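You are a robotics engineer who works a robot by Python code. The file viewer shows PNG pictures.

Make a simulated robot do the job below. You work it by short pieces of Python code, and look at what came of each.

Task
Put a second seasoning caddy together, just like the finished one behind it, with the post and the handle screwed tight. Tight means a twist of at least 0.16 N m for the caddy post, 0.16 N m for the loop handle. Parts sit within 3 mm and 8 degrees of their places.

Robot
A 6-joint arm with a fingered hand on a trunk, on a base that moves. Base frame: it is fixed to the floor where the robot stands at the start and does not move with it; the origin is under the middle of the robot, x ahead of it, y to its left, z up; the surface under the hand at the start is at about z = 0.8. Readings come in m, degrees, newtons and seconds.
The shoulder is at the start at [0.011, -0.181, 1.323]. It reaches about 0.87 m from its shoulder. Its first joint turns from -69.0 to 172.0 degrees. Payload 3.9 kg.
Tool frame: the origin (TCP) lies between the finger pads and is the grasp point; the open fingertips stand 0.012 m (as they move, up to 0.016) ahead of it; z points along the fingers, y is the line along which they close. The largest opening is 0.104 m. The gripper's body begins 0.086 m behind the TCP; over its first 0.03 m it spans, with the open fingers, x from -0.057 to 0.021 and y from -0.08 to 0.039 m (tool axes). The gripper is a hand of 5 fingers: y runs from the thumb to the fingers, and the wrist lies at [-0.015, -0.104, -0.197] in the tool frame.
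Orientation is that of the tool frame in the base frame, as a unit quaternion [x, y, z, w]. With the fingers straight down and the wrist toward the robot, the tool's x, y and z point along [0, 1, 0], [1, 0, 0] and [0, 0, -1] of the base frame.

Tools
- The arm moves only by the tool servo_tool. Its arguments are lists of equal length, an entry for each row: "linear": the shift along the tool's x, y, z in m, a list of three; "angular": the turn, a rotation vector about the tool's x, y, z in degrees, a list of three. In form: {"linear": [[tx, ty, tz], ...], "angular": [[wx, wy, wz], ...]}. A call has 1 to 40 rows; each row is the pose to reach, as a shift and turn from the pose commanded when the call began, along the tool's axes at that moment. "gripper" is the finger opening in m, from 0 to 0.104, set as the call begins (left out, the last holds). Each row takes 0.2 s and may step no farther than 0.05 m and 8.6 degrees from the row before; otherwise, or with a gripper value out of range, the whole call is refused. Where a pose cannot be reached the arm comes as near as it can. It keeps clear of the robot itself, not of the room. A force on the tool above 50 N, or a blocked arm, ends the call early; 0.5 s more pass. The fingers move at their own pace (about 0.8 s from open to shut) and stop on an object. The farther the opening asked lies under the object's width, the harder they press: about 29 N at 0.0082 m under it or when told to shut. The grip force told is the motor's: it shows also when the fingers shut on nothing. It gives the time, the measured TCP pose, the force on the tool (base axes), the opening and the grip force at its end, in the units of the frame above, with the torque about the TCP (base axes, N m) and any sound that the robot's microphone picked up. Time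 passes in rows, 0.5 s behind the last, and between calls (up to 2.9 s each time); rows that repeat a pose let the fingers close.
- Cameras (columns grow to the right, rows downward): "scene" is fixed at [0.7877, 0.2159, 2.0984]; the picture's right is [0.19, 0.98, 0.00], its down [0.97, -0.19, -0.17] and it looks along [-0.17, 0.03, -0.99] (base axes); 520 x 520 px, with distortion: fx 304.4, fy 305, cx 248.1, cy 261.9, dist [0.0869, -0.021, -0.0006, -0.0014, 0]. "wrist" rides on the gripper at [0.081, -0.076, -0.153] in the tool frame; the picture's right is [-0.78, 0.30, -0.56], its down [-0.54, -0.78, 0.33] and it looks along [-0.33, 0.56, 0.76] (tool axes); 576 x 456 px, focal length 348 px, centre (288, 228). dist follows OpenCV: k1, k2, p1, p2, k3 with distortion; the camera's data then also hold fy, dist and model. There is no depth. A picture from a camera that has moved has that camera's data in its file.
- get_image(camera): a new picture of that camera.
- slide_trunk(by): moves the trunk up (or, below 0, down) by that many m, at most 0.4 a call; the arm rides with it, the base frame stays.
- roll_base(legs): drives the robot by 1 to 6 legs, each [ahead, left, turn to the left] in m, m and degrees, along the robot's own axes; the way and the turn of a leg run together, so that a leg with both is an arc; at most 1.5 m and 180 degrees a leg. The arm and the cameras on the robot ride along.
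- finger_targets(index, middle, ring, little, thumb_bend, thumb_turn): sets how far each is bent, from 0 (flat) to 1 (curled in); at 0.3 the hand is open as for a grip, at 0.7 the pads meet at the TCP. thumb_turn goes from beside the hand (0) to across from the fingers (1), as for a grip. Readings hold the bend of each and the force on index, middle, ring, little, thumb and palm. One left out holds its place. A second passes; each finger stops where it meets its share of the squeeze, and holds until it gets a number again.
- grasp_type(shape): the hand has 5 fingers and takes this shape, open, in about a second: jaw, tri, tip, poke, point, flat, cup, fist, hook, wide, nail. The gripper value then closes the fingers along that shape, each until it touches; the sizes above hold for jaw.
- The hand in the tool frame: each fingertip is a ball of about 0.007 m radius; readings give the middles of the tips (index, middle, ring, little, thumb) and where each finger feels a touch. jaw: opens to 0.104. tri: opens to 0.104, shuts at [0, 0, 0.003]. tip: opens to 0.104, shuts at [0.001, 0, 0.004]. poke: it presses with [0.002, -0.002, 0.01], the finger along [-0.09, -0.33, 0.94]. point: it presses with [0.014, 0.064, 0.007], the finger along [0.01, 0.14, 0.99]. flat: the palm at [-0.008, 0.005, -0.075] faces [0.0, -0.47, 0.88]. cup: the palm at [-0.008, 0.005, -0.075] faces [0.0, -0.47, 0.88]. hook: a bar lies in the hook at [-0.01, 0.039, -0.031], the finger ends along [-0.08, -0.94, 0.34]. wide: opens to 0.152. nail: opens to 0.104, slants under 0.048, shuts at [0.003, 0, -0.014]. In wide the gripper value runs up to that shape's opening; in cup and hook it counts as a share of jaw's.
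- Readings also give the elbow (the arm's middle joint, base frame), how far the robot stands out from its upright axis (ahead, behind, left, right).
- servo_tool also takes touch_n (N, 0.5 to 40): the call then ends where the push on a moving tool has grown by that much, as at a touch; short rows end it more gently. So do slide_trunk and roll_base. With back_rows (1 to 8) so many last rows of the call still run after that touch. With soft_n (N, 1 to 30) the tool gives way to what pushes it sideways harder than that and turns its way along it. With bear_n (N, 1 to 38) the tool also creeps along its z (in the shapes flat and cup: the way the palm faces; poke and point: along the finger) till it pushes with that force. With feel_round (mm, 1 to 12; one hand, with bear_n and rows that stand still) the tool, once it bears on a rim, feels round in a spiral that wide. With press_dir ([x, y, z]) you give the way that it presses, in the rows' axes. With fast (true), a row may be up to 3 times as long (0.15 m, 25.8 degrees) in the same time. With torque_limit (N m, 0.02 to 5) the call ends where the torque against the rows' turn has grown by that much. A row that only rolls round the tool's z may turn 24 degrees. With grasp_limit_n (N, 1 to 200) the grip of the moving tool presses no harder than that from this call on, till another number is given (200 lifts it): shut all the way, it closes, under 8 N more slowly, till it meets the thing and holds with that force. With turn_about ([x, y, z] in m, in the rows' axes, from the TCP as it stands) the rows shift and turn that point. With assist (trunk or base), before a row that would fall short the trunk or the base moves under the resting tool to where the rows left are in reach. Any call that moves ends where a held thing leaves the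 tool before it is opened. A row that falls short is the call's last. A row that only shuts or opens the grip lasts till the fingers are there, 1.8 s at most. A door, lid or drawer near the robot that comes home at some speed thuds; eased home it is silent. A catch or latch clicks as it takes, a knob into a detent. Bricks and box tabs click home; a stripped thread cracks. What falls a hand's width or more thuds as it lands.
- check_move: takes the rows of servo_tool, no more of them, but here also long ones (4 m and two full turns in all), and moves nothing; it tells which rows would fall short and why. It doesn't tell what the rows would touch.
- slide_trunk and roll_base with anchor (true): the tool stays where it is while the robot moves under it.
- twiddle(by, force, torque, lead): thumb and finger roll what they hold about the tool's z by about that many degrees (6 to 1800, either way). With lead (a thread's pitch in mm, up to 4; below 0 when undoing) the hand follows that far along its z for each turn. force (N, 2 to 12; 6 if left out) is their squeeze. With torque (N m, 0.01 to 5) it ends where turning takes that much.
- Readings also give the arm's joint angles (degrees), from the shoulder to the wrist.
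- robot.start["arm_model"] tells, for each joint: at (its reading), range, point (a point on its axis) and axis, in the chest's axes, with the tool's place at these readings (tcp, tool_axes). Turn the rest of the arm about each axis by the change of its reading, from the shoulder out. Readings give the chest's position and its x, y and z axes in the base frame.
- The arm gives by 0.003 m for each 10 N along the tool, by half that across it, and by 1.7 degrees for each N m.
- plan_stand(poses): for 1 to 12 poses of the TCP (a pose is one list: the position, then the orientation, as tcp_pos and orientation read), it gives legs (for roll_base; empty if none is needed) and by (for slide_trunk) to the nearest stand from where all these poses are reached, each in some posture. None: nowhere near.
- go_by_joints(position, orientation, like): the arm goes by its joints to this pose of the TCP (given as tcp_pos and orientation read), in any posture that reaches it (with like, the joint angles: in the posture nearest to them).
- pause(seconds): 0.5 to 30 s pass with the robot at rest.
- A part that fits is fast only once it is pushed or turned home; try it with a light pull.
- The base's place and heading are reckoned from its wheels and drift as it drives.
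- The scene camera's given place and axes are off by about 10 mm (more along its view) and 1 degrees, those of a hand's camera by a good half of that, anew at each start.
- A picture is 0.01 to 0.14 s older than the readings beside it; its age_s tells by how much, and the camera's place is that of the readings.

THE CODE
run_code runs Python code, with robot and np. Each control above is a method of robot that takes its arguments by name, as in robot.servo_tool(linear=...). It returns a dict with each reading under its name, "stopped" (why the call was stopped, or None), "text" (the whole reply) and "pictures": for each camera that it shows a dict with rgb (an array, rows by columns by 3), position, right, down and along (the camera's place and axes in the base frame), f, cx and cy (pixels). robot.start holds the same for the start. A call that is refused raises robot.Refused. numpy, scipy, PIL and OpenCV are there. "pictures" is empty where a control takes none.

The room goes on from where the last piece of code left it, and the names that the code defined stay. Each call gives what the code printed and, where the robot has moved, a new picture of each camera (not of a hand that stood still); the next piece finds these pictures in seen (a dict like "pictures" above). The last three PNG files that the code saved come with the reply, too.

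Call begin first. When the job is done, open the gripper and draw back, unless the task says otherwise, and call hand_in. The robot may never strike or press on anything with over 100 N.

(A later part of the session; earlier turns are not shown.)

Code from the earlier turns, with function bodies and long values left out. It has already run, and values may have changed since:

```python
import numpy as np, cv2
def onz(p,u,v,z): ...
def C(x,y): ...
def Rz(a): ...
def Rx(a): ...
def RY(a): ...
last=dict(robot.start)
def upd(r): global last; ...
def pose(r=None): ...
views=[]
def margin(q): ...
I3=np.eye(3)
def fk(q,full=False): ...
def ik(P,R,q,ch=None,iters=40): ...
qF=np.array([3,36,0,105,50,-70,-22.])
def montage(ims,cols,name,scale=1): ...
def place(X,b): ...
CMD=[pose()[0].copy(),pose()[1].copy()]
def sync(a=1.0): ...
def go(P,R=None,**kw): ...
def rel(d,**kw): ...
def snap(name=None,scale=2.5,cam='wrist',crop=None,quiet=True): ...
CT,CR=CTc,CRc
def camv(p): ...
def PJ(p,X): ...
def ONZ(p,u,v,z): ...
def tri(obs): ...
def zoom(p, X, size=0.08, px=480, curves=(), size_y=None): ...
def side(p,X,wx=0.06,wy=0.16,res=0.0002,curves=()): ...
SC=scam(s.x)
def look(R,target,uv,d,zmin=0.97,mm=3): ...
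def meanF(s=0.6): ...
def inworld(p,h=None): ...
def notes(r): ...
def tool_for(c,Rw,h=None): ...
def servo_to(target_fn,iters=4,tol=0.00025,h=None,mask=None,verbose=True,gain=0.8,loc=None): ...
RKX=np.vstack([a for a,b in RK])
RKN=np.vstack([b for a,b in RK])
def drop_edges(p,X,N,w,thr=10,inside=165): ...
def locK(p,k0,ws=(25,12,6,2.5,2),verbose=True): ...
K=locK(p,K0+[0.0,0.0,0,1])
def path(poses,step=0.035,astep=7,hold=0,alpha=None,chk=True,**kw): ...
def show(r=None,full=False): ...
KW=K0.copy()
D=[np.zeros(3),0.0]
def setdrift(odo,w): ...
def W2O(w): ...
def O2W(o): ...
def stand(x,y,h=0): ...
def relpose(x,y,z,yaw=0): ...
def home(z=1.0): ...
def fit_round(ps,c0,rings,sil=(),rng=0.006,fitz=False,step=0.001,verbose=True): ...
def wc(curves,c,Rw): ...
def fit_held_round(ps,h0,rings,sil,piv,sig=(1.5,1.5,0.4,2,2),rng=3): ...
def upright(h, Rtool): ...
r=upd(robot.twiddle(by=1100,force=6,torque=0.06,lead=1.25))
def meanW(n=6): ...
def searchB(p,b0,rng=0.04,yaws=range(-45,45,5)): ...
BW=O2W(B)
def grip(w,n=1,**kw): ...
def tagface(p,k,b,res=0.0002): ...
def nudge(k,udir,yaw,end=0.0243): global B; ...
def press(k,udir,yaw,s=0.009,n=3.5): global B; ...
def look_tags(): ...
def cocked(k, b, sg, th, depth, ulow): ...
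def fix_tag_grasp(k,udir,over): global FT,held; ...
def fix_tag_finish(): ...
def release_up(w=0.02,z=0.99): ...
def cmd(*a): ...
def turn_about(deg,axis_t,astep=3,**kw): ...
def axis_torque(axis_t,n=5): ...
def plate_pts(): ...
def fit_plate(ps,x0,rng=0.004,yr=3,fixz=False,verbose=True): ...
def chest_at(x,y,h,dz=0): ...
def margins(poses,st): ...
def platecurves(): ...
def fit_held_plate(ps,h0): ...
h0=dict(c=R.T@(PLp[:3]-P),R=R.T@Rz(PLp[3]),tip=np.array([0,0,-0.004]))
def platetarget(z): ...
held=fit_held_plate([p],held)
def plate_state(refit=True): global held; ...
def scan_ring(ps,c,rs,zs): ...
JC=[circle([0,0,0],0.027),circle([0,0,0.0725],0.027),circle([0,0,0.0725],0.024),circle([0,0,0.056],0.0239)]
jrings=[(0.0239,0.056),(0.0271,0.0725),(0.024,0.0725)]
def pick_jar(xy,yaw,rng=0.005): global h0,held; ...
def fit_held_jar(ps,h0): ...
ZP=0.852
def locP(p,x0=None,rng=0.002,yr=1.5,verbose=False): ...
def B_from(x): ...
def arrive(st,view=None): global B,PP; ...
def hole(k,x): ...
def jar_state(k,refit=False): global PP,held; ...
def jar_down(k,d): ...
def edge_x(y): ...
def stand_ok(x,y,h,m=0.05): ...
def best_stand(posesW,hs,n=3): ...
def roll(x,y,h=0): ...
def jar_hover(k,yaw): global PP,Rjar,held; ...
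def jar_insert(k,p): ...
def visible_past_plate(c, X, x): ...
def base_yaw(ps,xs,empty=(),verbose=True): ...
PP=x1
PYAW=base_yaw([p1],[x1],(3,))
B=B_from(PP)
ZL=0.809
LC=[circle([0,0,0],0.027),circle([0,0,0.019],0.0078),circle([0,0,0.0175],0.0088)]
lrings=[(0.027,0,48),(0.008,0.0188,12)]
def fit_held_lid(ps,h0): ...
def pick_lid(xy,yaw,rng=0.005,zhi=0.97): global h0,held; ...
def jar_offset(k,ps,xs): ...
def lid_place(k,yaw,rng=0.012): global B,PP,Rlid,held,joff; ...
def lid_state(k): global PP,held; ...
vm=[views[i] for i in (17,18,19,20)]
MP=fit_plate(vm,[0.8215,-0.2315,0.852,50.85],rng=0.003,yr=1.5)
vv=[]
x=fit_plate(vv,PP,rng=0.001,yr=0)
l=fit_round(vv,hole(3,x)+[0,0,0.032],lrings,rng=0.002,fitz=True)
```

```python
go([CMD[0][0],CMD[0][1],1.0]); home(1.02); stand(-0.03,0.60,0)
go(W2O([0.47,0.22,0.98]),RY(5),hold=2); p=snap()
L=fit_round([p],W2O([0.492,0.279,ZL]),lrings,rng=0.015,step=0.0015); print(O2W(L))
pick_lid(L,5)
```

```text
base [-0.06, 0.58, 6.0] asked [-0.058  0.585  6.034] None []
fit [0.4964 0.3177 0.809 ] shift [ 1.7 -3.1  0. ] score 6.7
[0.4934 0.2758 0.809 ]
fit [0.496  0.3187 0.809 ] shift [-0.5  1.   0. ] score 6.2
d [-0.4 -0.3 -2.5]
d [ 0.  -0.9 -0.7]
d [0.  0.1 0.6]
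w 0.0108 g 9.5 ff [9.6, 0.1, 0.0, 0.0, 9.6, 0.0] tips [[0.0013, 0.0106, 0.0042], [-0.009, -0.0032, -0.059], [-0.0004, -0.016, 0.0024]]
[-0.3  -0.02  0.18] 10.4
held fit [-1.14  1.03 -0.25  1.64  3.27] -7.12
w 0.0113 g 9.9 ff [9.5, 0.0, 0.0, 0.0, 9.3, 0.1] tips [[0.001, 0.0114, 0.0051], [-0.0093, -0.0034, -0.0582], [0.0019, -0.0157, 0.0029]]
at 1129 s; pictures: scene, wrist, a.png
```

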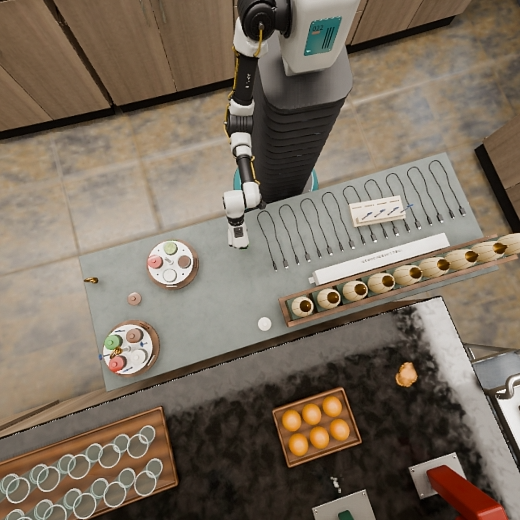

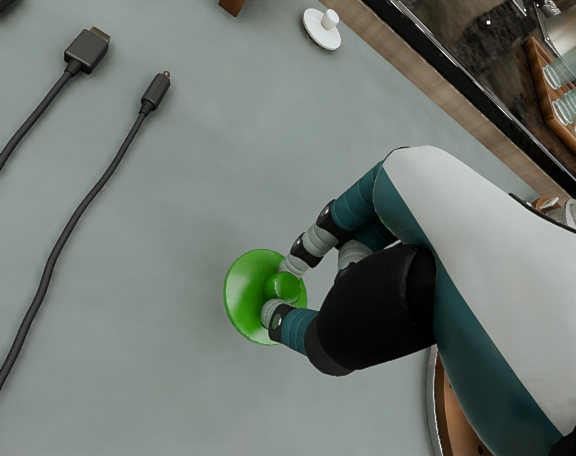

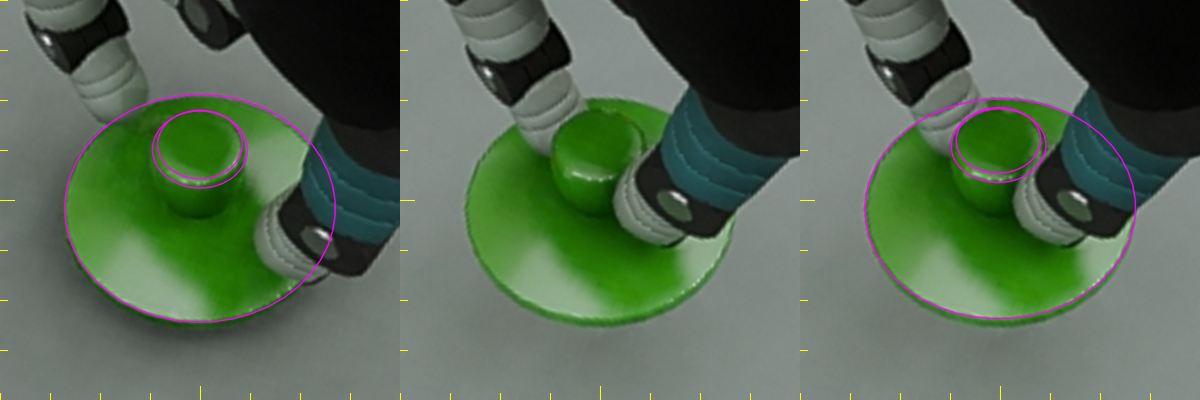

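```python
def fit_held_lid(ps,h0):
    cl=h0['R'].T@(CT-h0['c']); a=np.degrees(np.arctan2(cl[1],cl[0]))
    return fit_held_round(ps,h0,[(0.0271,-0.0018,24,a-85,a+25),(0.0271,0,18,a-160,a-85),(0.0271,0,8,a+140,a+175),(0.0088,0.0178,12,a-200,a-70),(0.0074,0.019,8,a-60,a+60)],[],0.0135,sig=(1.5,1.5,0.5,1.5,1.5),rng=3)
print('before the grip'); fit_held_lid([views[-2]],h0); print('held'); held=fit_held_lid([views[-1]],h0)
go([CMD[0][0],CMD[0][1],0.98]); home(1.02); stand(-0.04,0.36,0)
p,d=lid_place(2,-64+D[1])
```

```text
before the grip
held fit [ 0.76 -0.88 -0.21  1.82  1.65] -6.02
held
held fit [-1.64  1.33 -0.37  0.91  2.37] -6.74
base [-0.0383, 0.3373, 6.3] asked [-0.043  0.345  6.034] None []
plate [ 0.5551  0.0184  0.8521 -3.0424] score 8.4
jar offset mm [[-0.6, -0.7], [-0.5, -0.5]]
held fit [-1.69  0.84 -0.26  0.3   1.13] -7.72
  err mm [ 0.73 -1.2  -1.26] deg [-0.08 -0.06 -0.06]
  err mm [-0.41 -0.5  -1.31] deg [-0.14 -0.01 -0.1 ]
  err mm [-0.39  0.35 -0.08] deg [-0.14 -0.   -0.03]
  err mm [ 0.73 -0.73 -0.23] deg [-0.1  -0.07 -0.06]
  err mm [ 0.94 -0.11 -0.33] deg [-0.16 -0.03 -0.05]
  >> ['stopped in row 14: the force on the tool changed by as much as was asked']
  [sync] dev 0.0066 0.1
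[-0.28  0.22  0.36]
held fit [ 0.12 -0.77 -0.06  1.71  0.26] -7.43
lid rim - jar top mm [ 0.27 -0.55  3.2 ] tilt [-1.4 -1.2]
at 1147 s; pictures: scene, wrist, a.png
```

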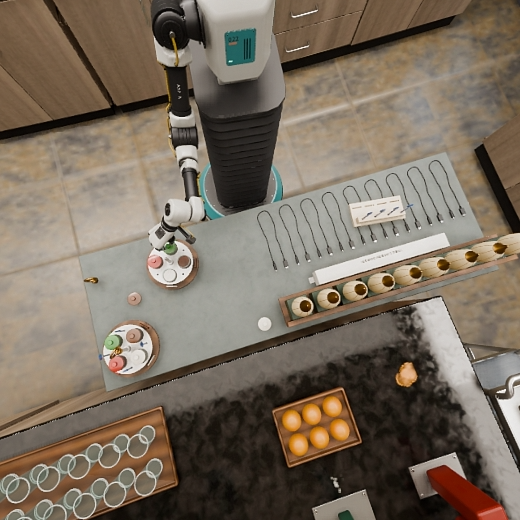

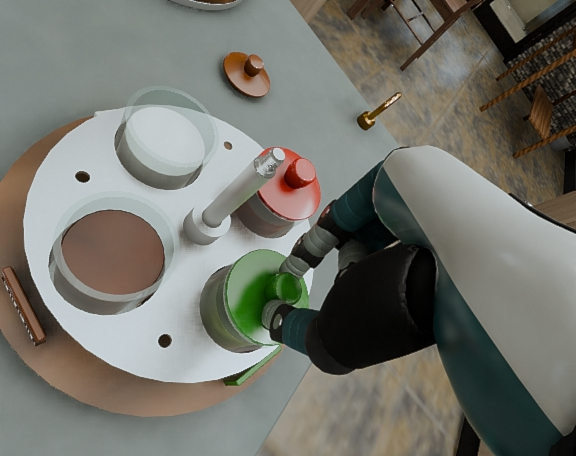

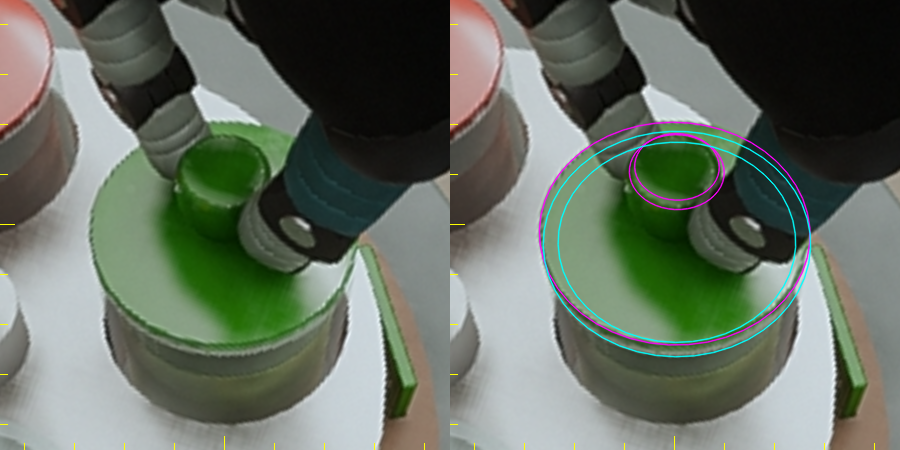

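```python
release_up(0.03,0.99); B=B_from(PP); setdrift(B,BW)
print('counter edge',[onz(SC,u,v,0.92).round(3) for u,v in ((264,349),(440,297))],'crate',[onz(SC,*C(*uv),0.86).round(3) for uv in ((145,795),(190,935))])
def best_stand(posesW,hs,n=3,dzs=(0,),rxs=(0.42,0.47,0.52,0.57),rys=(-0.25,-0.32,-0.39,-0.46),m=0.05):
    out=[]; c=np.mean([P for P,R in posesW],0)
    ps=[(W2O(P),Rz(D[1])@R) for P,R in posesW]
    for h in hs:
        for rx in rxs:
            for ry in rys:
                s=c-Rz(h)@[rx,ry,0]
                if not stand_ok(s[0],s[1],h,m): continue
                for dz in dzs:
                    ch=chest_at(s[0],s[1],h,dz); ms=[]
                    for P,R in ps:
                        q,e=ik(P,R,qF,ch,iters=25); ms.append(min(margin(q),75-q[1],q[3]-25,q[1]+8) if e<1e-3 else -1)
                        if ms[-1]<0: break
                    out.append((float(round(min(ms),1)),float(round(s[0],3)),float(round(s[1],3)),h,rx,ry,dz))
    return sorted(out,reverse=True)[:n]
for yaw in (25,40):
    print(yaw,best_stand([([0.837,0.31,z],RY(yaw)) for z in (0.825,0.95)],(15,30,45,60),dzs=(0,-0.1,-0.2),rxs=(0.5,0.55,0.6,0.64,0.68),rys=(-0.3,-0.37,-0.44,-0.5,-0.56)))
```

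```text
after opening [ 0.18 -0.24  0.49] [0.0, 0.0, 0.0, 0.1, 0.0, 0.0]
counter edge [array([0.924, 0.283, 0.92 ]), array([0.853, 0.983, 0.92 ])] crate [array([0.749, 0.383, 0.86 ]), array([0.864, 0.396, 0.86 ])]
25 [(30.2, 0.077, 0.114, 60, 0.55, -0.56, -0.1), (29.5, 0.063, 0.371, 30, 0.64, -0.44, -0.2), (29.4, 0.052, 0.317, 45, 0.55, -0.56, -0.1)]
40 [(29.6, 0.052, 0.317, 45, 0.55, -0.56, -0.2), (29.5, 0.073, 0.169, 45, 0.64, -0.44, -0.2), (29.4, 0.077, 0.114, 60, 0.55, -0.56, -0.1)]
at 1154 s; pictures: scene, wrist
```

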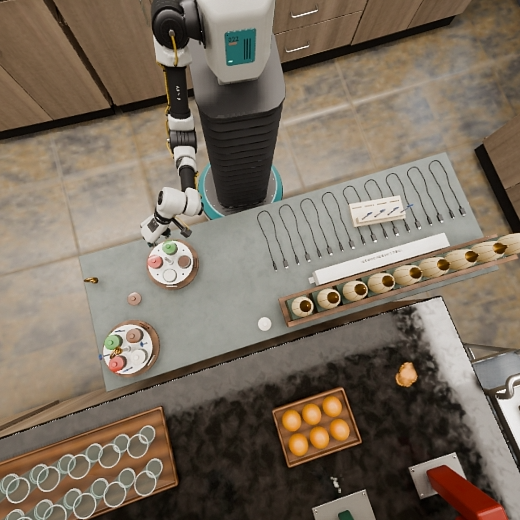

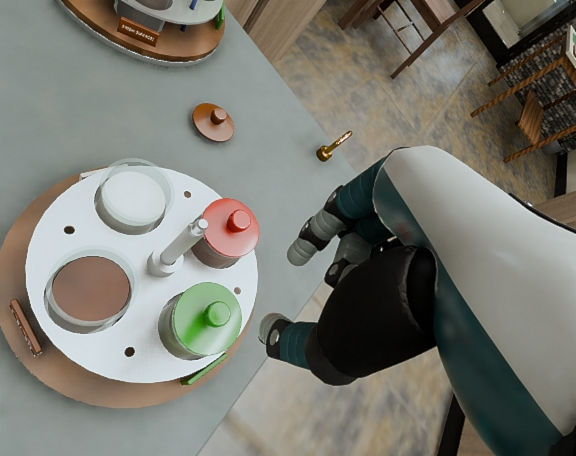

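```python
for st in ((0.077,0.114,60,-0.1),(0.052,0.317,45,-0.1)):
    ch=chest_at(*st); q,e=ik(W2O([0.837,0.31,0.825]),RY(35+D[1]),qF,ch); pts=fk(q,True)[2]; print(st,q.round(0),[O2W(ch[0]+ch[1]@v).round(2).tolist() for v in pts[[1,3,4,5]]])
home(1.04); stand(0.07,0.12,60)
go(W2O([0.68,0.25,1.04]),RY(45+D[1]),hold=2); p1=snap()
L=fit_round([p1],W2O([0.837,0.3106,ZL]),lrings,rng=0.02,step=0.0015); print(O2W(L))
r=upd(robot.slide_trunk(by=-0.1,anchor=True)); sync(1); show(); print(notes(r))
```

```text
(0.077, 0.114, 60, -0.1) [ 32.  34.   0.  55.  23. -55.   8.] [[0.24, 0.04, 1.25], [0.48, 0.09, 1.03], [0.57, 0.15, 1.01], [0.76, 0.24, 1.02]]
(0.052, 0.317, 45, -0.1) [ 35.  36.   0.  51.  37. -55. -14.] [[0.19, 0.2, 1.25], [0.45, 0.19, 1.05], [0.55, 0.21, 1.03], [0.76, 0.24, 1.02]]
base [0.0968, 0.1228, 66.1] asked [ 0.093  0.114 66.576] None []
CHECK would fall short: row 4 (row 4: the arm can't take that pose from this posture; short by 0.024 m and 2.0 degrees; the last pose is in reach with the trunk moved by -0.35 m; with assist the robot looks for a place from which the rows are in reach)
Traceback (most recent call last):
  File "code127", line 5, in <module>
    go(W2O([0.68,0.25,1.04]),RY(45+D[1]),hold=2); p1=snap()
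    ~~^^^^^^^^^^^^^^^^^^^^^^^^^^^^^^^^^^^^^^^^^^
  File "code14", line 24, in go
    def go(P,R=None,**kw): return path([(P,R)],**kw)
                                  ~~~~^^^^^^^^^^^^^^
  File "code47", line 10, in path
    if chk and not check(poses): raise NoReach()
                                 ^^^^^^^^^^^^^^^
NoReach
at 1161 s; pictures: scene, wrist
```

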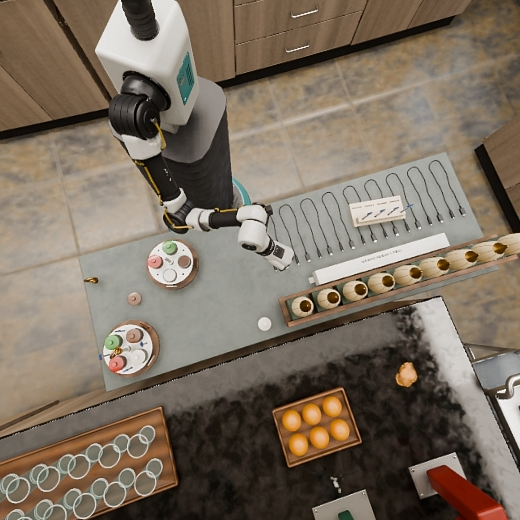

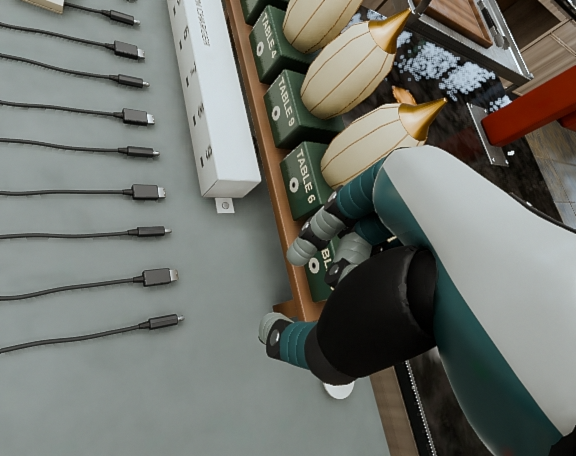

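```python
path([(W2O([0.68,0.30,1.0]),RY(50+D[1])),(W2O([0.75,0.24,0.98]),RY(40+D[1]))],hold=2); p1=snap()
L=fit_round([p1],W2O([0.837,0.3106,ZL]),lrings,rng=0.02,step=0.0015); print(O2W(L))
r=upd(robot.slide_trunk(by=-0.1,anchor=True)); sync(1); show(); print(notes(r), last['elbow'])
go(W2O([0.79,0.23,0.95]),RY(35+D[1]),hold=2); p2=snap(); L=fit_round([p2],L,lrings,rng=0.004); print(O2W(L))
montage([p1['rgb'],p2['rgb']],2,'a.png',1.3)
```

```text
fit [0.8295 0.3906 0.809 ] shift [-4.1 -0.5  0. ] score 9.7
[0.8329 0.3106 0.809 ]
t 1165.0 P [0.7542 0.3123 0.9795] rpy [-0.1 -0.3 46.7] F [0.1, 0.2, 0.4] M [0.0, -0.02, -0.01] w 0.0318 g 0.0 q [-12, 75, 0, 106, 45, -53, 46]
['out of reach, approached as far as the arm can: row 1'] [0.5619, -0.059, 1.2042]
fit [0.8292 0.391  0.809 ] shift [-0.2  0.4  0. ] score 9.4
[0.8327 0.311  0.809 ]
at 1166 s; pictures: scene, wrist, a.png
```

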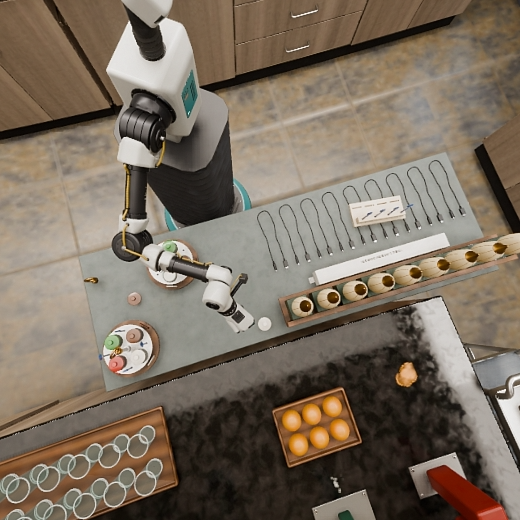

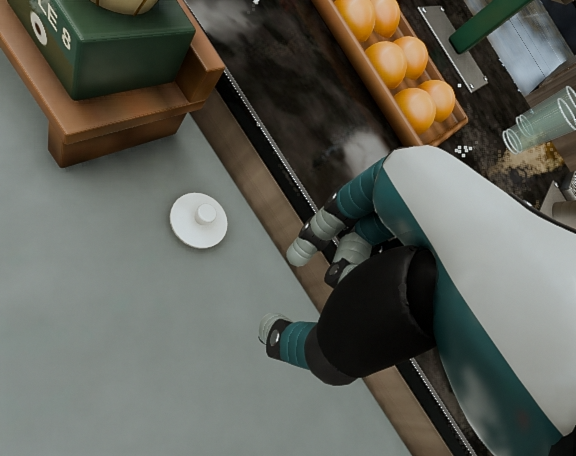

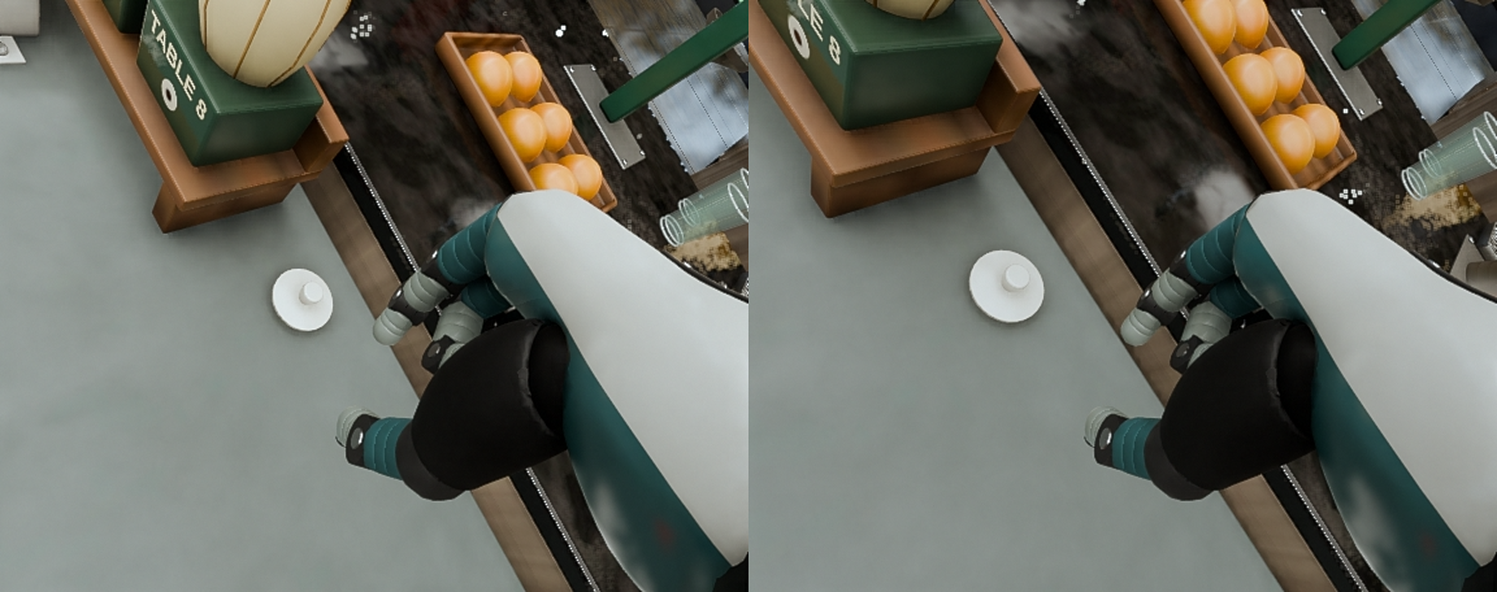

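```python
print('crate back corner',O2W(tri([(p1,(347/1.3,137/1.3)),(p2,(291/1.3,90/1.3))])[0]),'lantern base',O2W(tri([(p1,(322/1.3,100/1.3)),(p2,(252/1.3,38/1.3))])[0]))
for z in (0.80,0.84,0.88,0.92):
    xs=[]
    for p,pts in ((p1,((347,145),(597,590))),(p2,((293,93),(613,590)))):
        a,b=[O2W(ONZ(p,u/1.3,v/1.3,z)) for u,v in pts]; xs.append(a[0]+(b[0]-a[0])*(0.29-a[1])/(b[1]-a[1]))
    print(z,np.round(xs,3))
print(last['trunk travel left (down, up)'])
```

```text
crate back corner [0.8656 0.3997 0.8996] lantern base [0.8315 0.4094 0.928 ]
0.8 [0.981 0.978]
0.84 [0.939 0.937]
0.88 [0.896 0.897]
0.92 [0.854 0.857]
[-0.4, 0.057]
at 1166 s; pictures: none, as the robot has not moved
```

```python
r=upd(robot.slide_trunk(by=-0.06,anchor=True)); sync(1); print(notes(r),last['trunk travel left (down, up)'],last['elbow'])
pick_lid(L,35+D[1],zhi=0.92); print(O2W(last['elbow']))
```

```text
[] [-0.343, 0.114] [0.5775, -0.0507, 1.1866]
fit [0.8301 0.3902 0.809 ] shift [ 0.9 -0.8  0. ] score 8.7
d [ 1.2  1.7 -3.9]
d [-0.6  0.2 -0.6]
w 0.0144 g 9.9 ff [9.0, 0.0, 0.0, 0.1, 9.0, 0.0] tips [[0.0005, 0.012, 0.0039], [-0.0078, -0.0027, -0.0575], [-0.0002, -0.0147, 0.0031]]
[-0.34 -0.34 -0.05] 10.0
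held fit [ 0.27  0.32 -0.05 -0.3  -0.32] -7.84
w 0.014 g 9.9 ff [9.1, 0.1, 0.0, 0.0, 9.1, 0.1] tips [[0.0013, 0.0128, 0.0041], [-0.0083, -0.0011, -0.059], [-0.0002, -0.0147, 0.0031]]
[0.4963 0.0761 1.0267]
at 1181 s; pictures: scene, wrist, a.png
```

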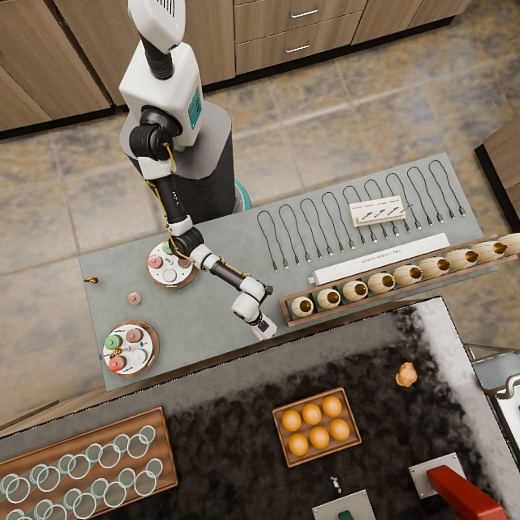

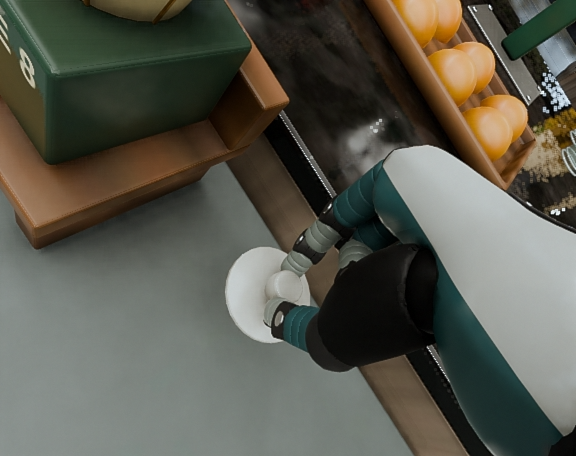

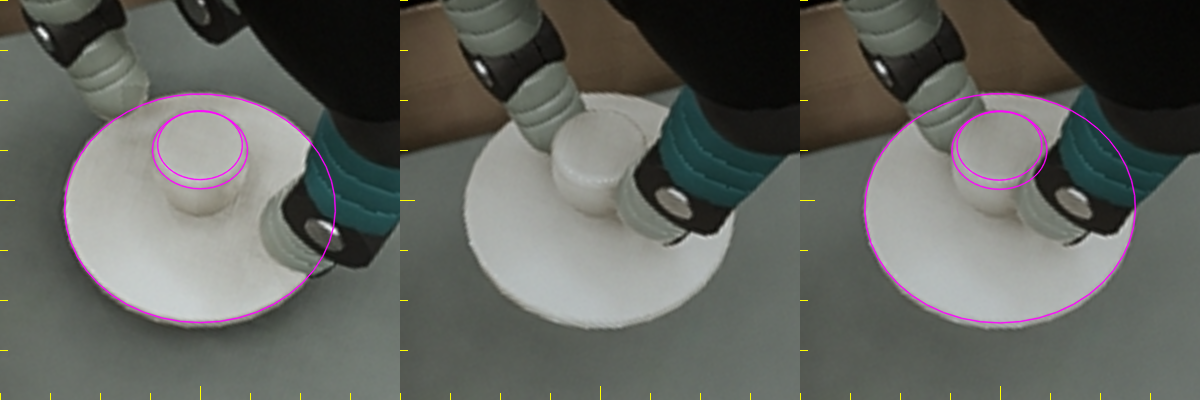

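```python
go(W2O([0.79,0.27,0.89])); r=upd(robot.slide_trunk(by=0.11)); sync(1); show(); print(notes(r),last['trunk travel left (down, up)'])
path([(W2O([0.70,0.30,1.0]),RY(50+D[1])),relpose(0.52,-0.33,1.03)])
stand(0.007,0.006,30)
p,d=lid_place(0,65+D[1],rng=0.025)
```

```text
t 1183.6 P [0.7911 0.3451 0.9986] rpy [ 0.   0.5 41.7] F [-0.4, -0.5, 0.2] M [0.02, -0.02, 0.0] w 0.014 g 9.9 q [13, 48, 0, 89, 32, -68, 25]
[] [-0.453, 0.004]
base [0.0403, -0.0086, 36.8] asked [ 0.044 -0.007 36.576] None []
plate [ 0.5598  0.0216  0.8522 -2.3818] score 7.2
jar offset mm [[-0.1, -0.0], [-0.2, 0.1]]
held fit [ 0.7   0.56  0.01 -0.86  1.14] -6.29
  err mm [ 1.52  0.48 -0.87] deg [-0.06  0.03 -0.03]
  err mm [-0.2   0.47 -0.46] deg [-0.06  0.02 -0.05]
  err mm [0.03 0.14 0.31] deg [-0.09  0.   -0.03]
  >> ['stopped in row 13: the force on the tool changed by as much as was asked']
  [sync] dev 0.0044 0.1
[ 0.12 -0.47  1.05]
held fit [ 1.19 -0.22 -0.37 -0.11  1.25] -6.08
lid rim - jar top mm [0.83 0.11 2.29] tilt [1.  0.7]
at 1200 s; pictures: scene, wrist, a.png
```

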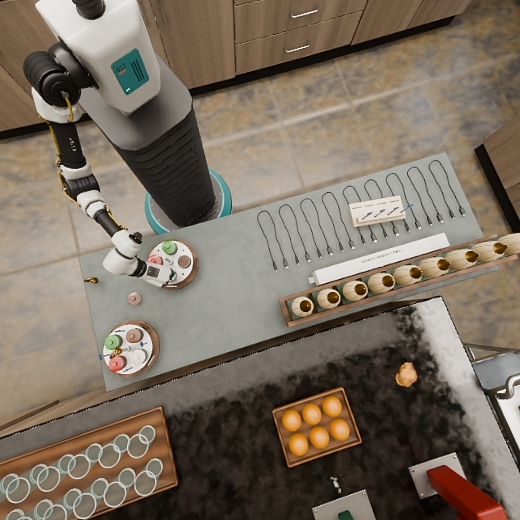

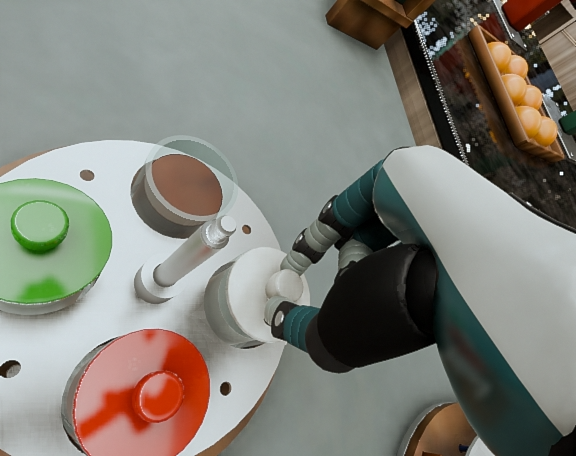

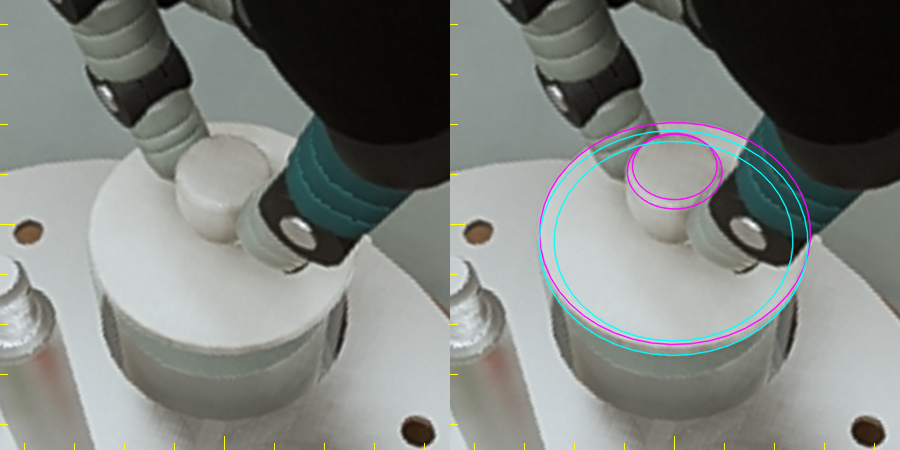

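```python
release_up(0.03,0.99); B=B_from(PP); setdrift(B,BW)
pick_lid(W2O([0.632,-0.203,ZL]),25+D[1],rng=0.007,zhi=0.99)
```

```text
after opening [-0.09 -0.15  0.14] [0.0, 0.0, 0.1, 0.0, 0.0, 0.0]
fit [ 0.6942 -0.1364  0.809 ] shift [-0.1  1.3  0. ] score 6.6
d [ 0.1 -0.5 -2.3]
d [-0.6  1.   0.8]
d [0.6 0.3 0.3]
w 0.0109 g 9.9 ff [9.5, 0.0, 0.0, 0.0, 9.7, 0.1] tips [[0.0014, 0.0102, 0.0042], [-0.008, -0.0032, -0.0568], [-0.0008, -0.0167, 0.0027]]
[-0.22 -0.05  0.61] 9.5
held fit [-1.94 -0.47 -0.22 -0.43  0.91] -7.72
w 0.0119 g 10.1 ff [9.6, 0.0, 0.1, 0.0, 9.5, 0.1] tips [[0.0011, 0.0113, 0.0032], [-0.0081, -0.004, -0.0586], [0.0014, -0.0155, 0.0032]]
at 1219 s; pictures: scene, wrist, a.png
```

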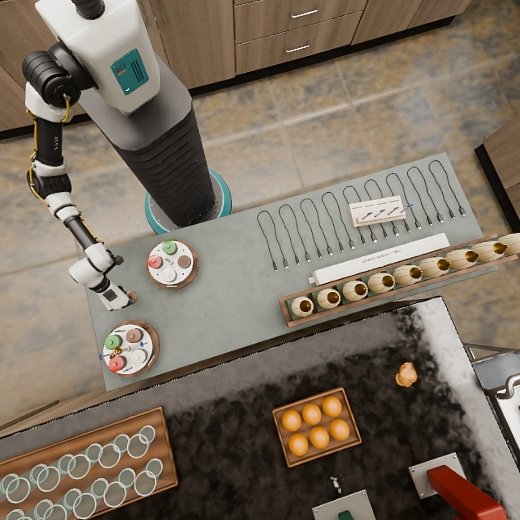

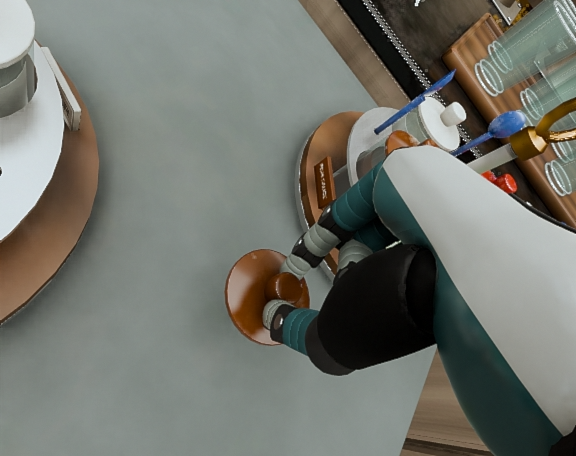

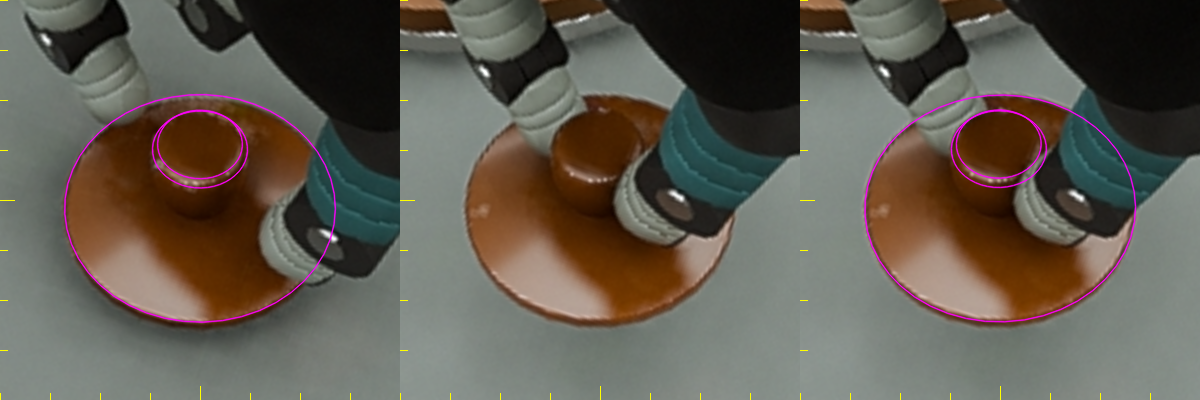

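```python
go([CMD[0][0],CMD[0][1],1.0]); home(1.03); stand(0.02,-0.335,75)
p,d=lid_place(1,138+D[1],rng=0.025)
```

```text
base [0.1031, -0.3431, 83.0] asked [ 0.103 -0.345 82.121] None []
plate [ 0.5562  0.0227  0.8521 -2.0237] score 6.7
jar offset mm [[0.9, 0.1], [0.8, 0.0]]
held fit [-1.83 -1.35 -0.25 -1.37  1.95] -7.19
  err mm [ 0.59  0.39 -1.31] deg [ 0.04 -0.06 -0.13]
  err mm [-0.08 -0.05 -1.3 ] deg [-0.03  0.15 -0.11]
  err mm [-0.29  0.15 -0.13] deg [ 0.01  0.16 -0.12]
  >> ['stopped in row 13: the force on the tool changed by as much as was asked']
  [sync] dev 0.0072 0.2
[0.05 0.49 0.51]
held fit [0.85 0.41 0.16 1.06 0.92] -6.65
lid rim - jar top mm [-0.31 -0.47  3.1 ] tilt [0.6 1.3]
at 1238 s; pictures: scene, wrist, a.png
```

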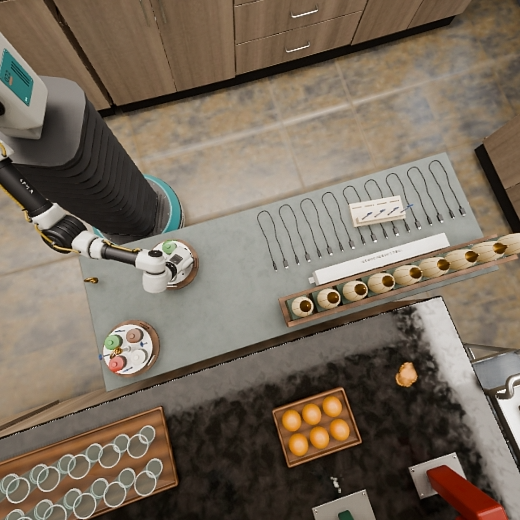

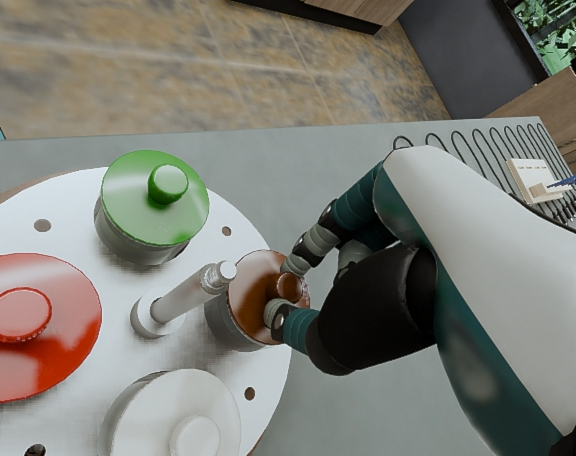

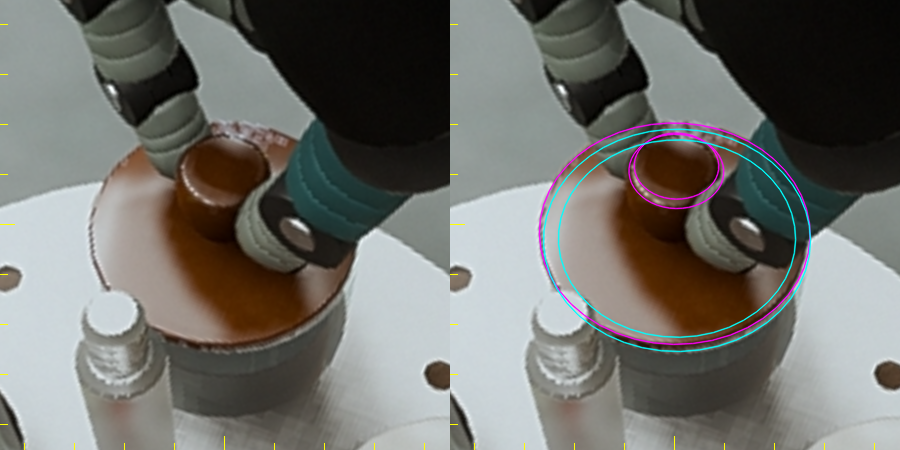

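```python
release_up(0.03,1.0); B=B_from(PP); setdrift(B,BW)
def sp(k,x): return np.array(x[:3])+Rz(x[3]+45+90*k)@[0.071,0,0]
ims=[]
for i,k in ((20,0),(20,2),(17,0),(18,1),(19,1),(20,1),(19,2),(18,3)):
    s=sp(k,MP); c=camv(views[i])[0]; n=Rz(MP[3]+45+90*k)[:,0]; d=s-c; ax=np.cross(d,[0,0,1.]); ax/=np.linalg.norm(ax)
    print(i,k,'outward is %s, angle off edge-on %.0f'%('right' if n@ax>0 else 'left',np.degrees(np.arccos(abs(n@ax)))), 'see', 'outer' if n@d<0 else 'inner')
    ims.append(side(views[i],[s[0],s[1],0.895],0.036,0.09,0.0002))
montage(ims,8,'a.png')
```

```text
after opening [ 0.    0.07 -0.08] [0.0, 0.0, 0.0, 0.1, 0.1, 0.0]
20 0 outward is left, angle off edge-on 12 see inner
20 2 outward is right, angle off edge-on 14 see inner
17 0 outward is left, angle off edge-on 4 see outer
18 1 outward is right, angle off edge-on 6 see outer
19 1 outward is right, angle off edge-on 14 see outer
20 1 outward is right, angle off edge-on 88 see outer
19 2 outward is right, angle off edge-on 65 see inner
18 3 outward is left, angle off edge-on 43 see inner
at 1245 s; pictures: scene, wrist, a.png
```

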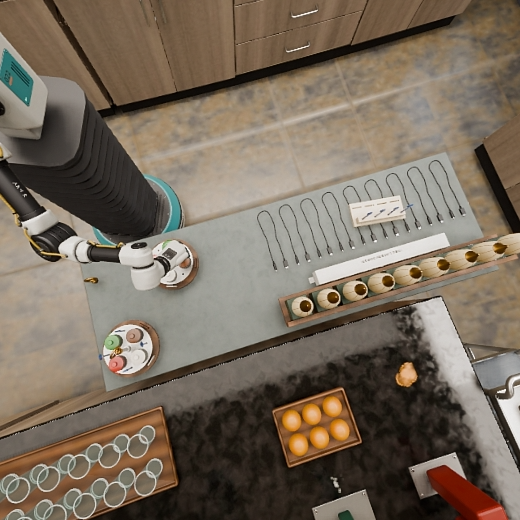

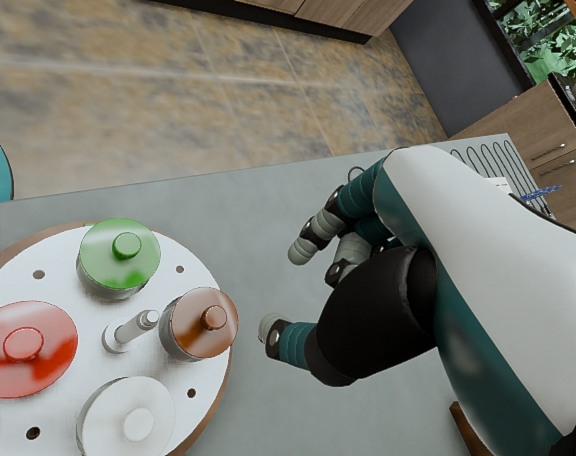

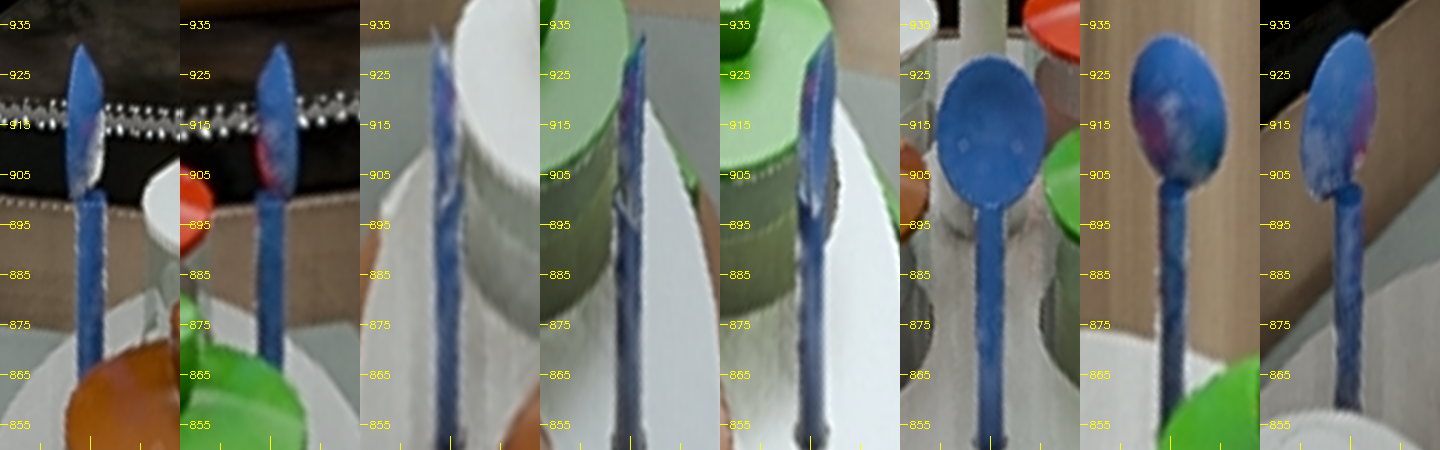

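```python
def findK(p,k0):
    best=None
    for dx in (0,-0.02,0.02):
        for dy in (0,-0.025,0.025):
            try: k=locK(p,np.array(k0)+[dx,dy,0,0],verbose=False)
            except Exception: continue
            e,n,ok=drop_edges(p,place(RKX,k),RKN@Rz(k[3]).T,2); r=np.abs(((PJ(p,place(RKX,k))-e)*n).sum(1)); s=(ok&(r<0.6)).sum()
            if best is None or s>best[0]: best=(s,k)
    print('rack',best); return best[1]
def to_rack(y=1.21,x=-0.08):
    global K
    stand(x,y,0); go(W2O([0.41,0.87,1.02]),RY(D[1]),hold=2); p=snap(); K=findK(p,W2O(KW)); setdrift(K,KW); return p
home(1.03); stand(-0.09,0.5,0); p=to_rack(1.25,-0.09)
def spK(i,k): return place(np.array([0.060,-0.0825+0.055*i,0.026]),k)
vs=[p]
for R,T,uv,d,zm in [(RY(K[3]),spK(1,K)+[0,0,0.07],(190,130),0.2,0.96),(RY(K[3]-55),spK(1,K)+[0,0,0.07],(200,160),0.2,0.965)]:
    q=look(R,T,uv,d,zm)
    if q: vs.append(q)
montage([side(q,spK(i,K)+[0,0,0.05],0.036,0.09,0.0002) for q in vs[1:] for i in range(4)],8,'a.png')
```

```text
base [-0.1013, 0.4867, 7.1] asked [-0.116  0.467  7.504] None []
base [-0.2187, 1.2071, 7.6] asked [-0.214  1.211  7.504] None []
rack (np.int64(119), array([0.3459, 0.9209, 0.8136, 7.4393]))
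at 1266 s; pictures: scene, wrist, a.png
```

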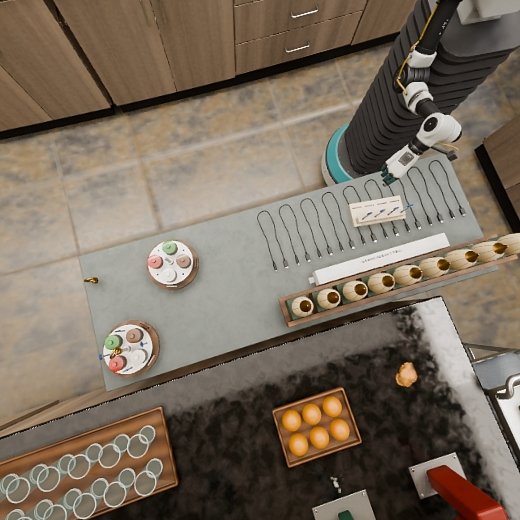

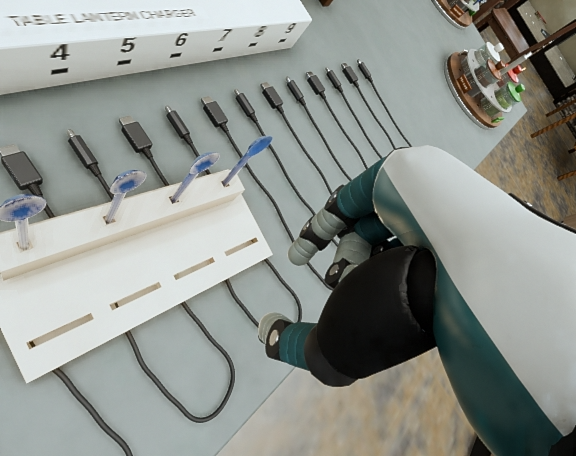

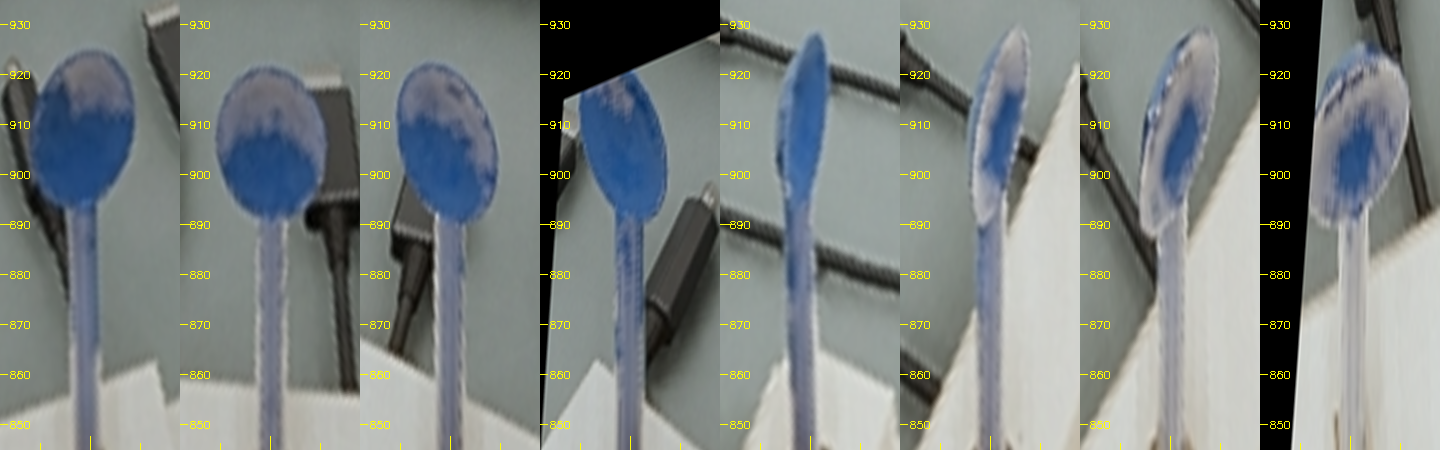

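```python
import inspect
print(pose() if callable(pose) else pose)
print(K,D,BW,KW)
print(last['text'][:1500])
```

```text
(array([0.3042, 0.9112, 0.9683]), array([[ 0.7366,  0.6764,  0.003 ],
       [ 0.6764, -0.7366,  0.0033],
       [ 0.0045, -0.0004, -1.    ]]))
[0.3459 0.9209 0.8136 7.4393] [array([ 0.066, -0.024,  0.   ]), np.float64(8.789303416794398)] [ 0.5184 -0.0276  0.8192 -9.0501] [ 0.4209  0.891   0.8143 -1.35  ]
clock: 1266.2
tcp_pos: [0.3042, 0.9112, 0.9683]
orientation: [0.932, 0.363, 0.002, -0.001]
contact_force: [0.9, -0.6, -0.6]
mean force: [0.12, -0.12, -0.08]
moment: [0.02, 0.0, 0.01]
gripper_width: 0.033
grip_force: 0.1
shape: tip
bend: [0.57, 0.93, 0.95, 0.96, 0.57, 1.0]
finger forces: [0.1, 0.0, 0.0, 0.0, 0.0, 0.1]
fingertips: [[-0.001, 0.023, 0.0044], [-0.0086, -0.0038, -0.0476], [-0.0255, -0.0075, -0.0553], [-0.0372, -0.0086, -0.0621], [0.0005, -0.0233, 0.0029]]
joint angles: [15.8, 9.0, 0.0, 98.1, -20.7, -90.9, 49.9]
elbow: [-0.0587, 0.9929, 1.0431]
trunk travel left (down, up): [-0.453, 0.005]
robot x, y, heading: [-0.2187, 1.2071, 7.6]
stands out: [0.519, 0.326, 0.297, 0.419]
chest position: [-0.2474, 1.2004, 1.3491]
chest axes: [[0.9907, 0.1362, -0.0009], [-0.1362, 0.9907, 0.0025], [0.0012, -0.0023, 1.0]]
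at 1266 s; pictures: none, as the robot has not moved
```

```python
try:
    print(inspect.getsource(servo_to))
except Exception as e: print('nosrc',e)
p=snap('s0.png',scale=2)
print(p.keys())
for i in range(4): print(i,spK(i,K), PJ(p,spK(i,K)))
print([sp(k,PP) for k in range(4)],PP)
print(CT,CR)
import dis
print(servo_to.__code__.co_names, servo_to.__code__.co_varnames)
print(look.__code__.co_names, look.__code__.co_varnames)
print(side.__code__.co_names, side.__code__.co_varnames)
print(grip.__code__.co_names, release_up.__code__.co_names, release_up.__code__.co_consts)
```

```text
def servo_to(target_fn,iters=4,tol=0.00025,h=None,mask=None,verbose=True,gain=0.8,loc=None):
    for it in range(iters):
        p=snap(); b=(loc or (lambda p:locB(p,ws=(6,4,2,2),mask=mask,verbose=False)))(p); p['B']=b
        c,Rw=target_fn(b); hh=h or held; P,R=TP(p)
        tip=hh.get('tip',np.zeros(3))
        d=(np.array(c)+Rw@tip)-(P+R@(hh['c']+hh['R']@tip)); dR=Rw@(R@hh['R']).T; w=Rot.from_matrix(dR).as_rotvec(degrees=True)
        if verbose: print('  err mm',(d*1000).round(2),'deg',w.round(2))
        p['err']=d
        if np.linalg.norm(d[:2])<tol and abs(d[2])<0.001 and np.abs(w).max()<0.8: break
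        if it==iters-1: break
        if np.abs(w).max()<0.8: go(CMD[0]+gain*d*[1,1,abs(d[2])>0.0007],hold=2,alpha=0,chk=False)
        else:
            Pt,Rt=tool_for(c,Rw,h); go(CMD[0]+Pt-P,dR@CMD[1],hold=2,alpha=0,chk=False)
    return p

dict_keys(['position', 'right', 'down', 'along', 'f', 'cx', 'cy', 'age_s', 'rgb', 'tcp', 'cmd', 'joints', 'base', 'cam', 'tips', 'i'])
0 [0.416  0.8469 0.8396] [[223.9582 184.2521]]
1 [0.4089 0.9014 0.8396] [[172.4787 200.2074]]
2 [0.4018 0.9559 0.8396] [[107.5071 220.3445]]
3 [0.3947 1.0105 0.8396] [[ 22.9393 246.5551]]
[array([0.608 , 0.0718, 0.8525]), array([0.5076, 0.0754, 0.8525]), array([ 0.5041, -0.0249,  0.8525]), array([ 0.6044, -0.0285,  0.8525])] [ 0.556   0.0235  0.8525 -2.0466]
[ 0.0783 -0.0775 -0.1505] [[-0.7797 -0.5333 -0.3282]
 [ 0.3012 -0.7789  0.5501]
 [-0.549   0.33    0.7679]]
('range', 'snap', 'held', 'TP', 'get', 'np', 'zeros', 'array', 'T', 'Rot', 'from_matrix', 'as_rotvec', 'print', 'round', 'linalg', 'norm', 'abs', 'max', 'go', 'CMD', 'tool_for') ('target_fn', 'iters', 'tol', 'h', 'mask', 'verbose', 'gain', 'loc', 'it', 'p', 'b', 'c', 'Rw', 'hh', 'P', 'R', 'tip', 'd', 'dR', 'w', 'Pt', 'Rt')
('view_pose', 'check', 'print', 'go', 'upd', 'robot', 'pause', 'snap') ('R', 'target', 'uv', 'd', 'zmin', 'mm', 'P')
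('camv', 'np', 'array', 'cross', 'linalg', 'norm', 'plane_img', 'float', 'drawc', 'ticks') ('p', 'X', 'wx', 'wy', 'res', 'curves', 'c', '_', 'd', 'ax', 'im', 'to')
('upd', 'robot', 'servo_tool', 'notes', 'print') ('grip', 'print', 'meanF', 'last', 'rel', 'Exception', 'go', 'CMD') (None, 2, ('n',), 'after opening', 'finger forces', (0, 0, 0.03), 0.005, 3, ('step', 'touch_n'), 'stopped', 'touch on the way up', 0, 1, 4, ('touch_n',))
at 1266 s; pictures: s0.png
```

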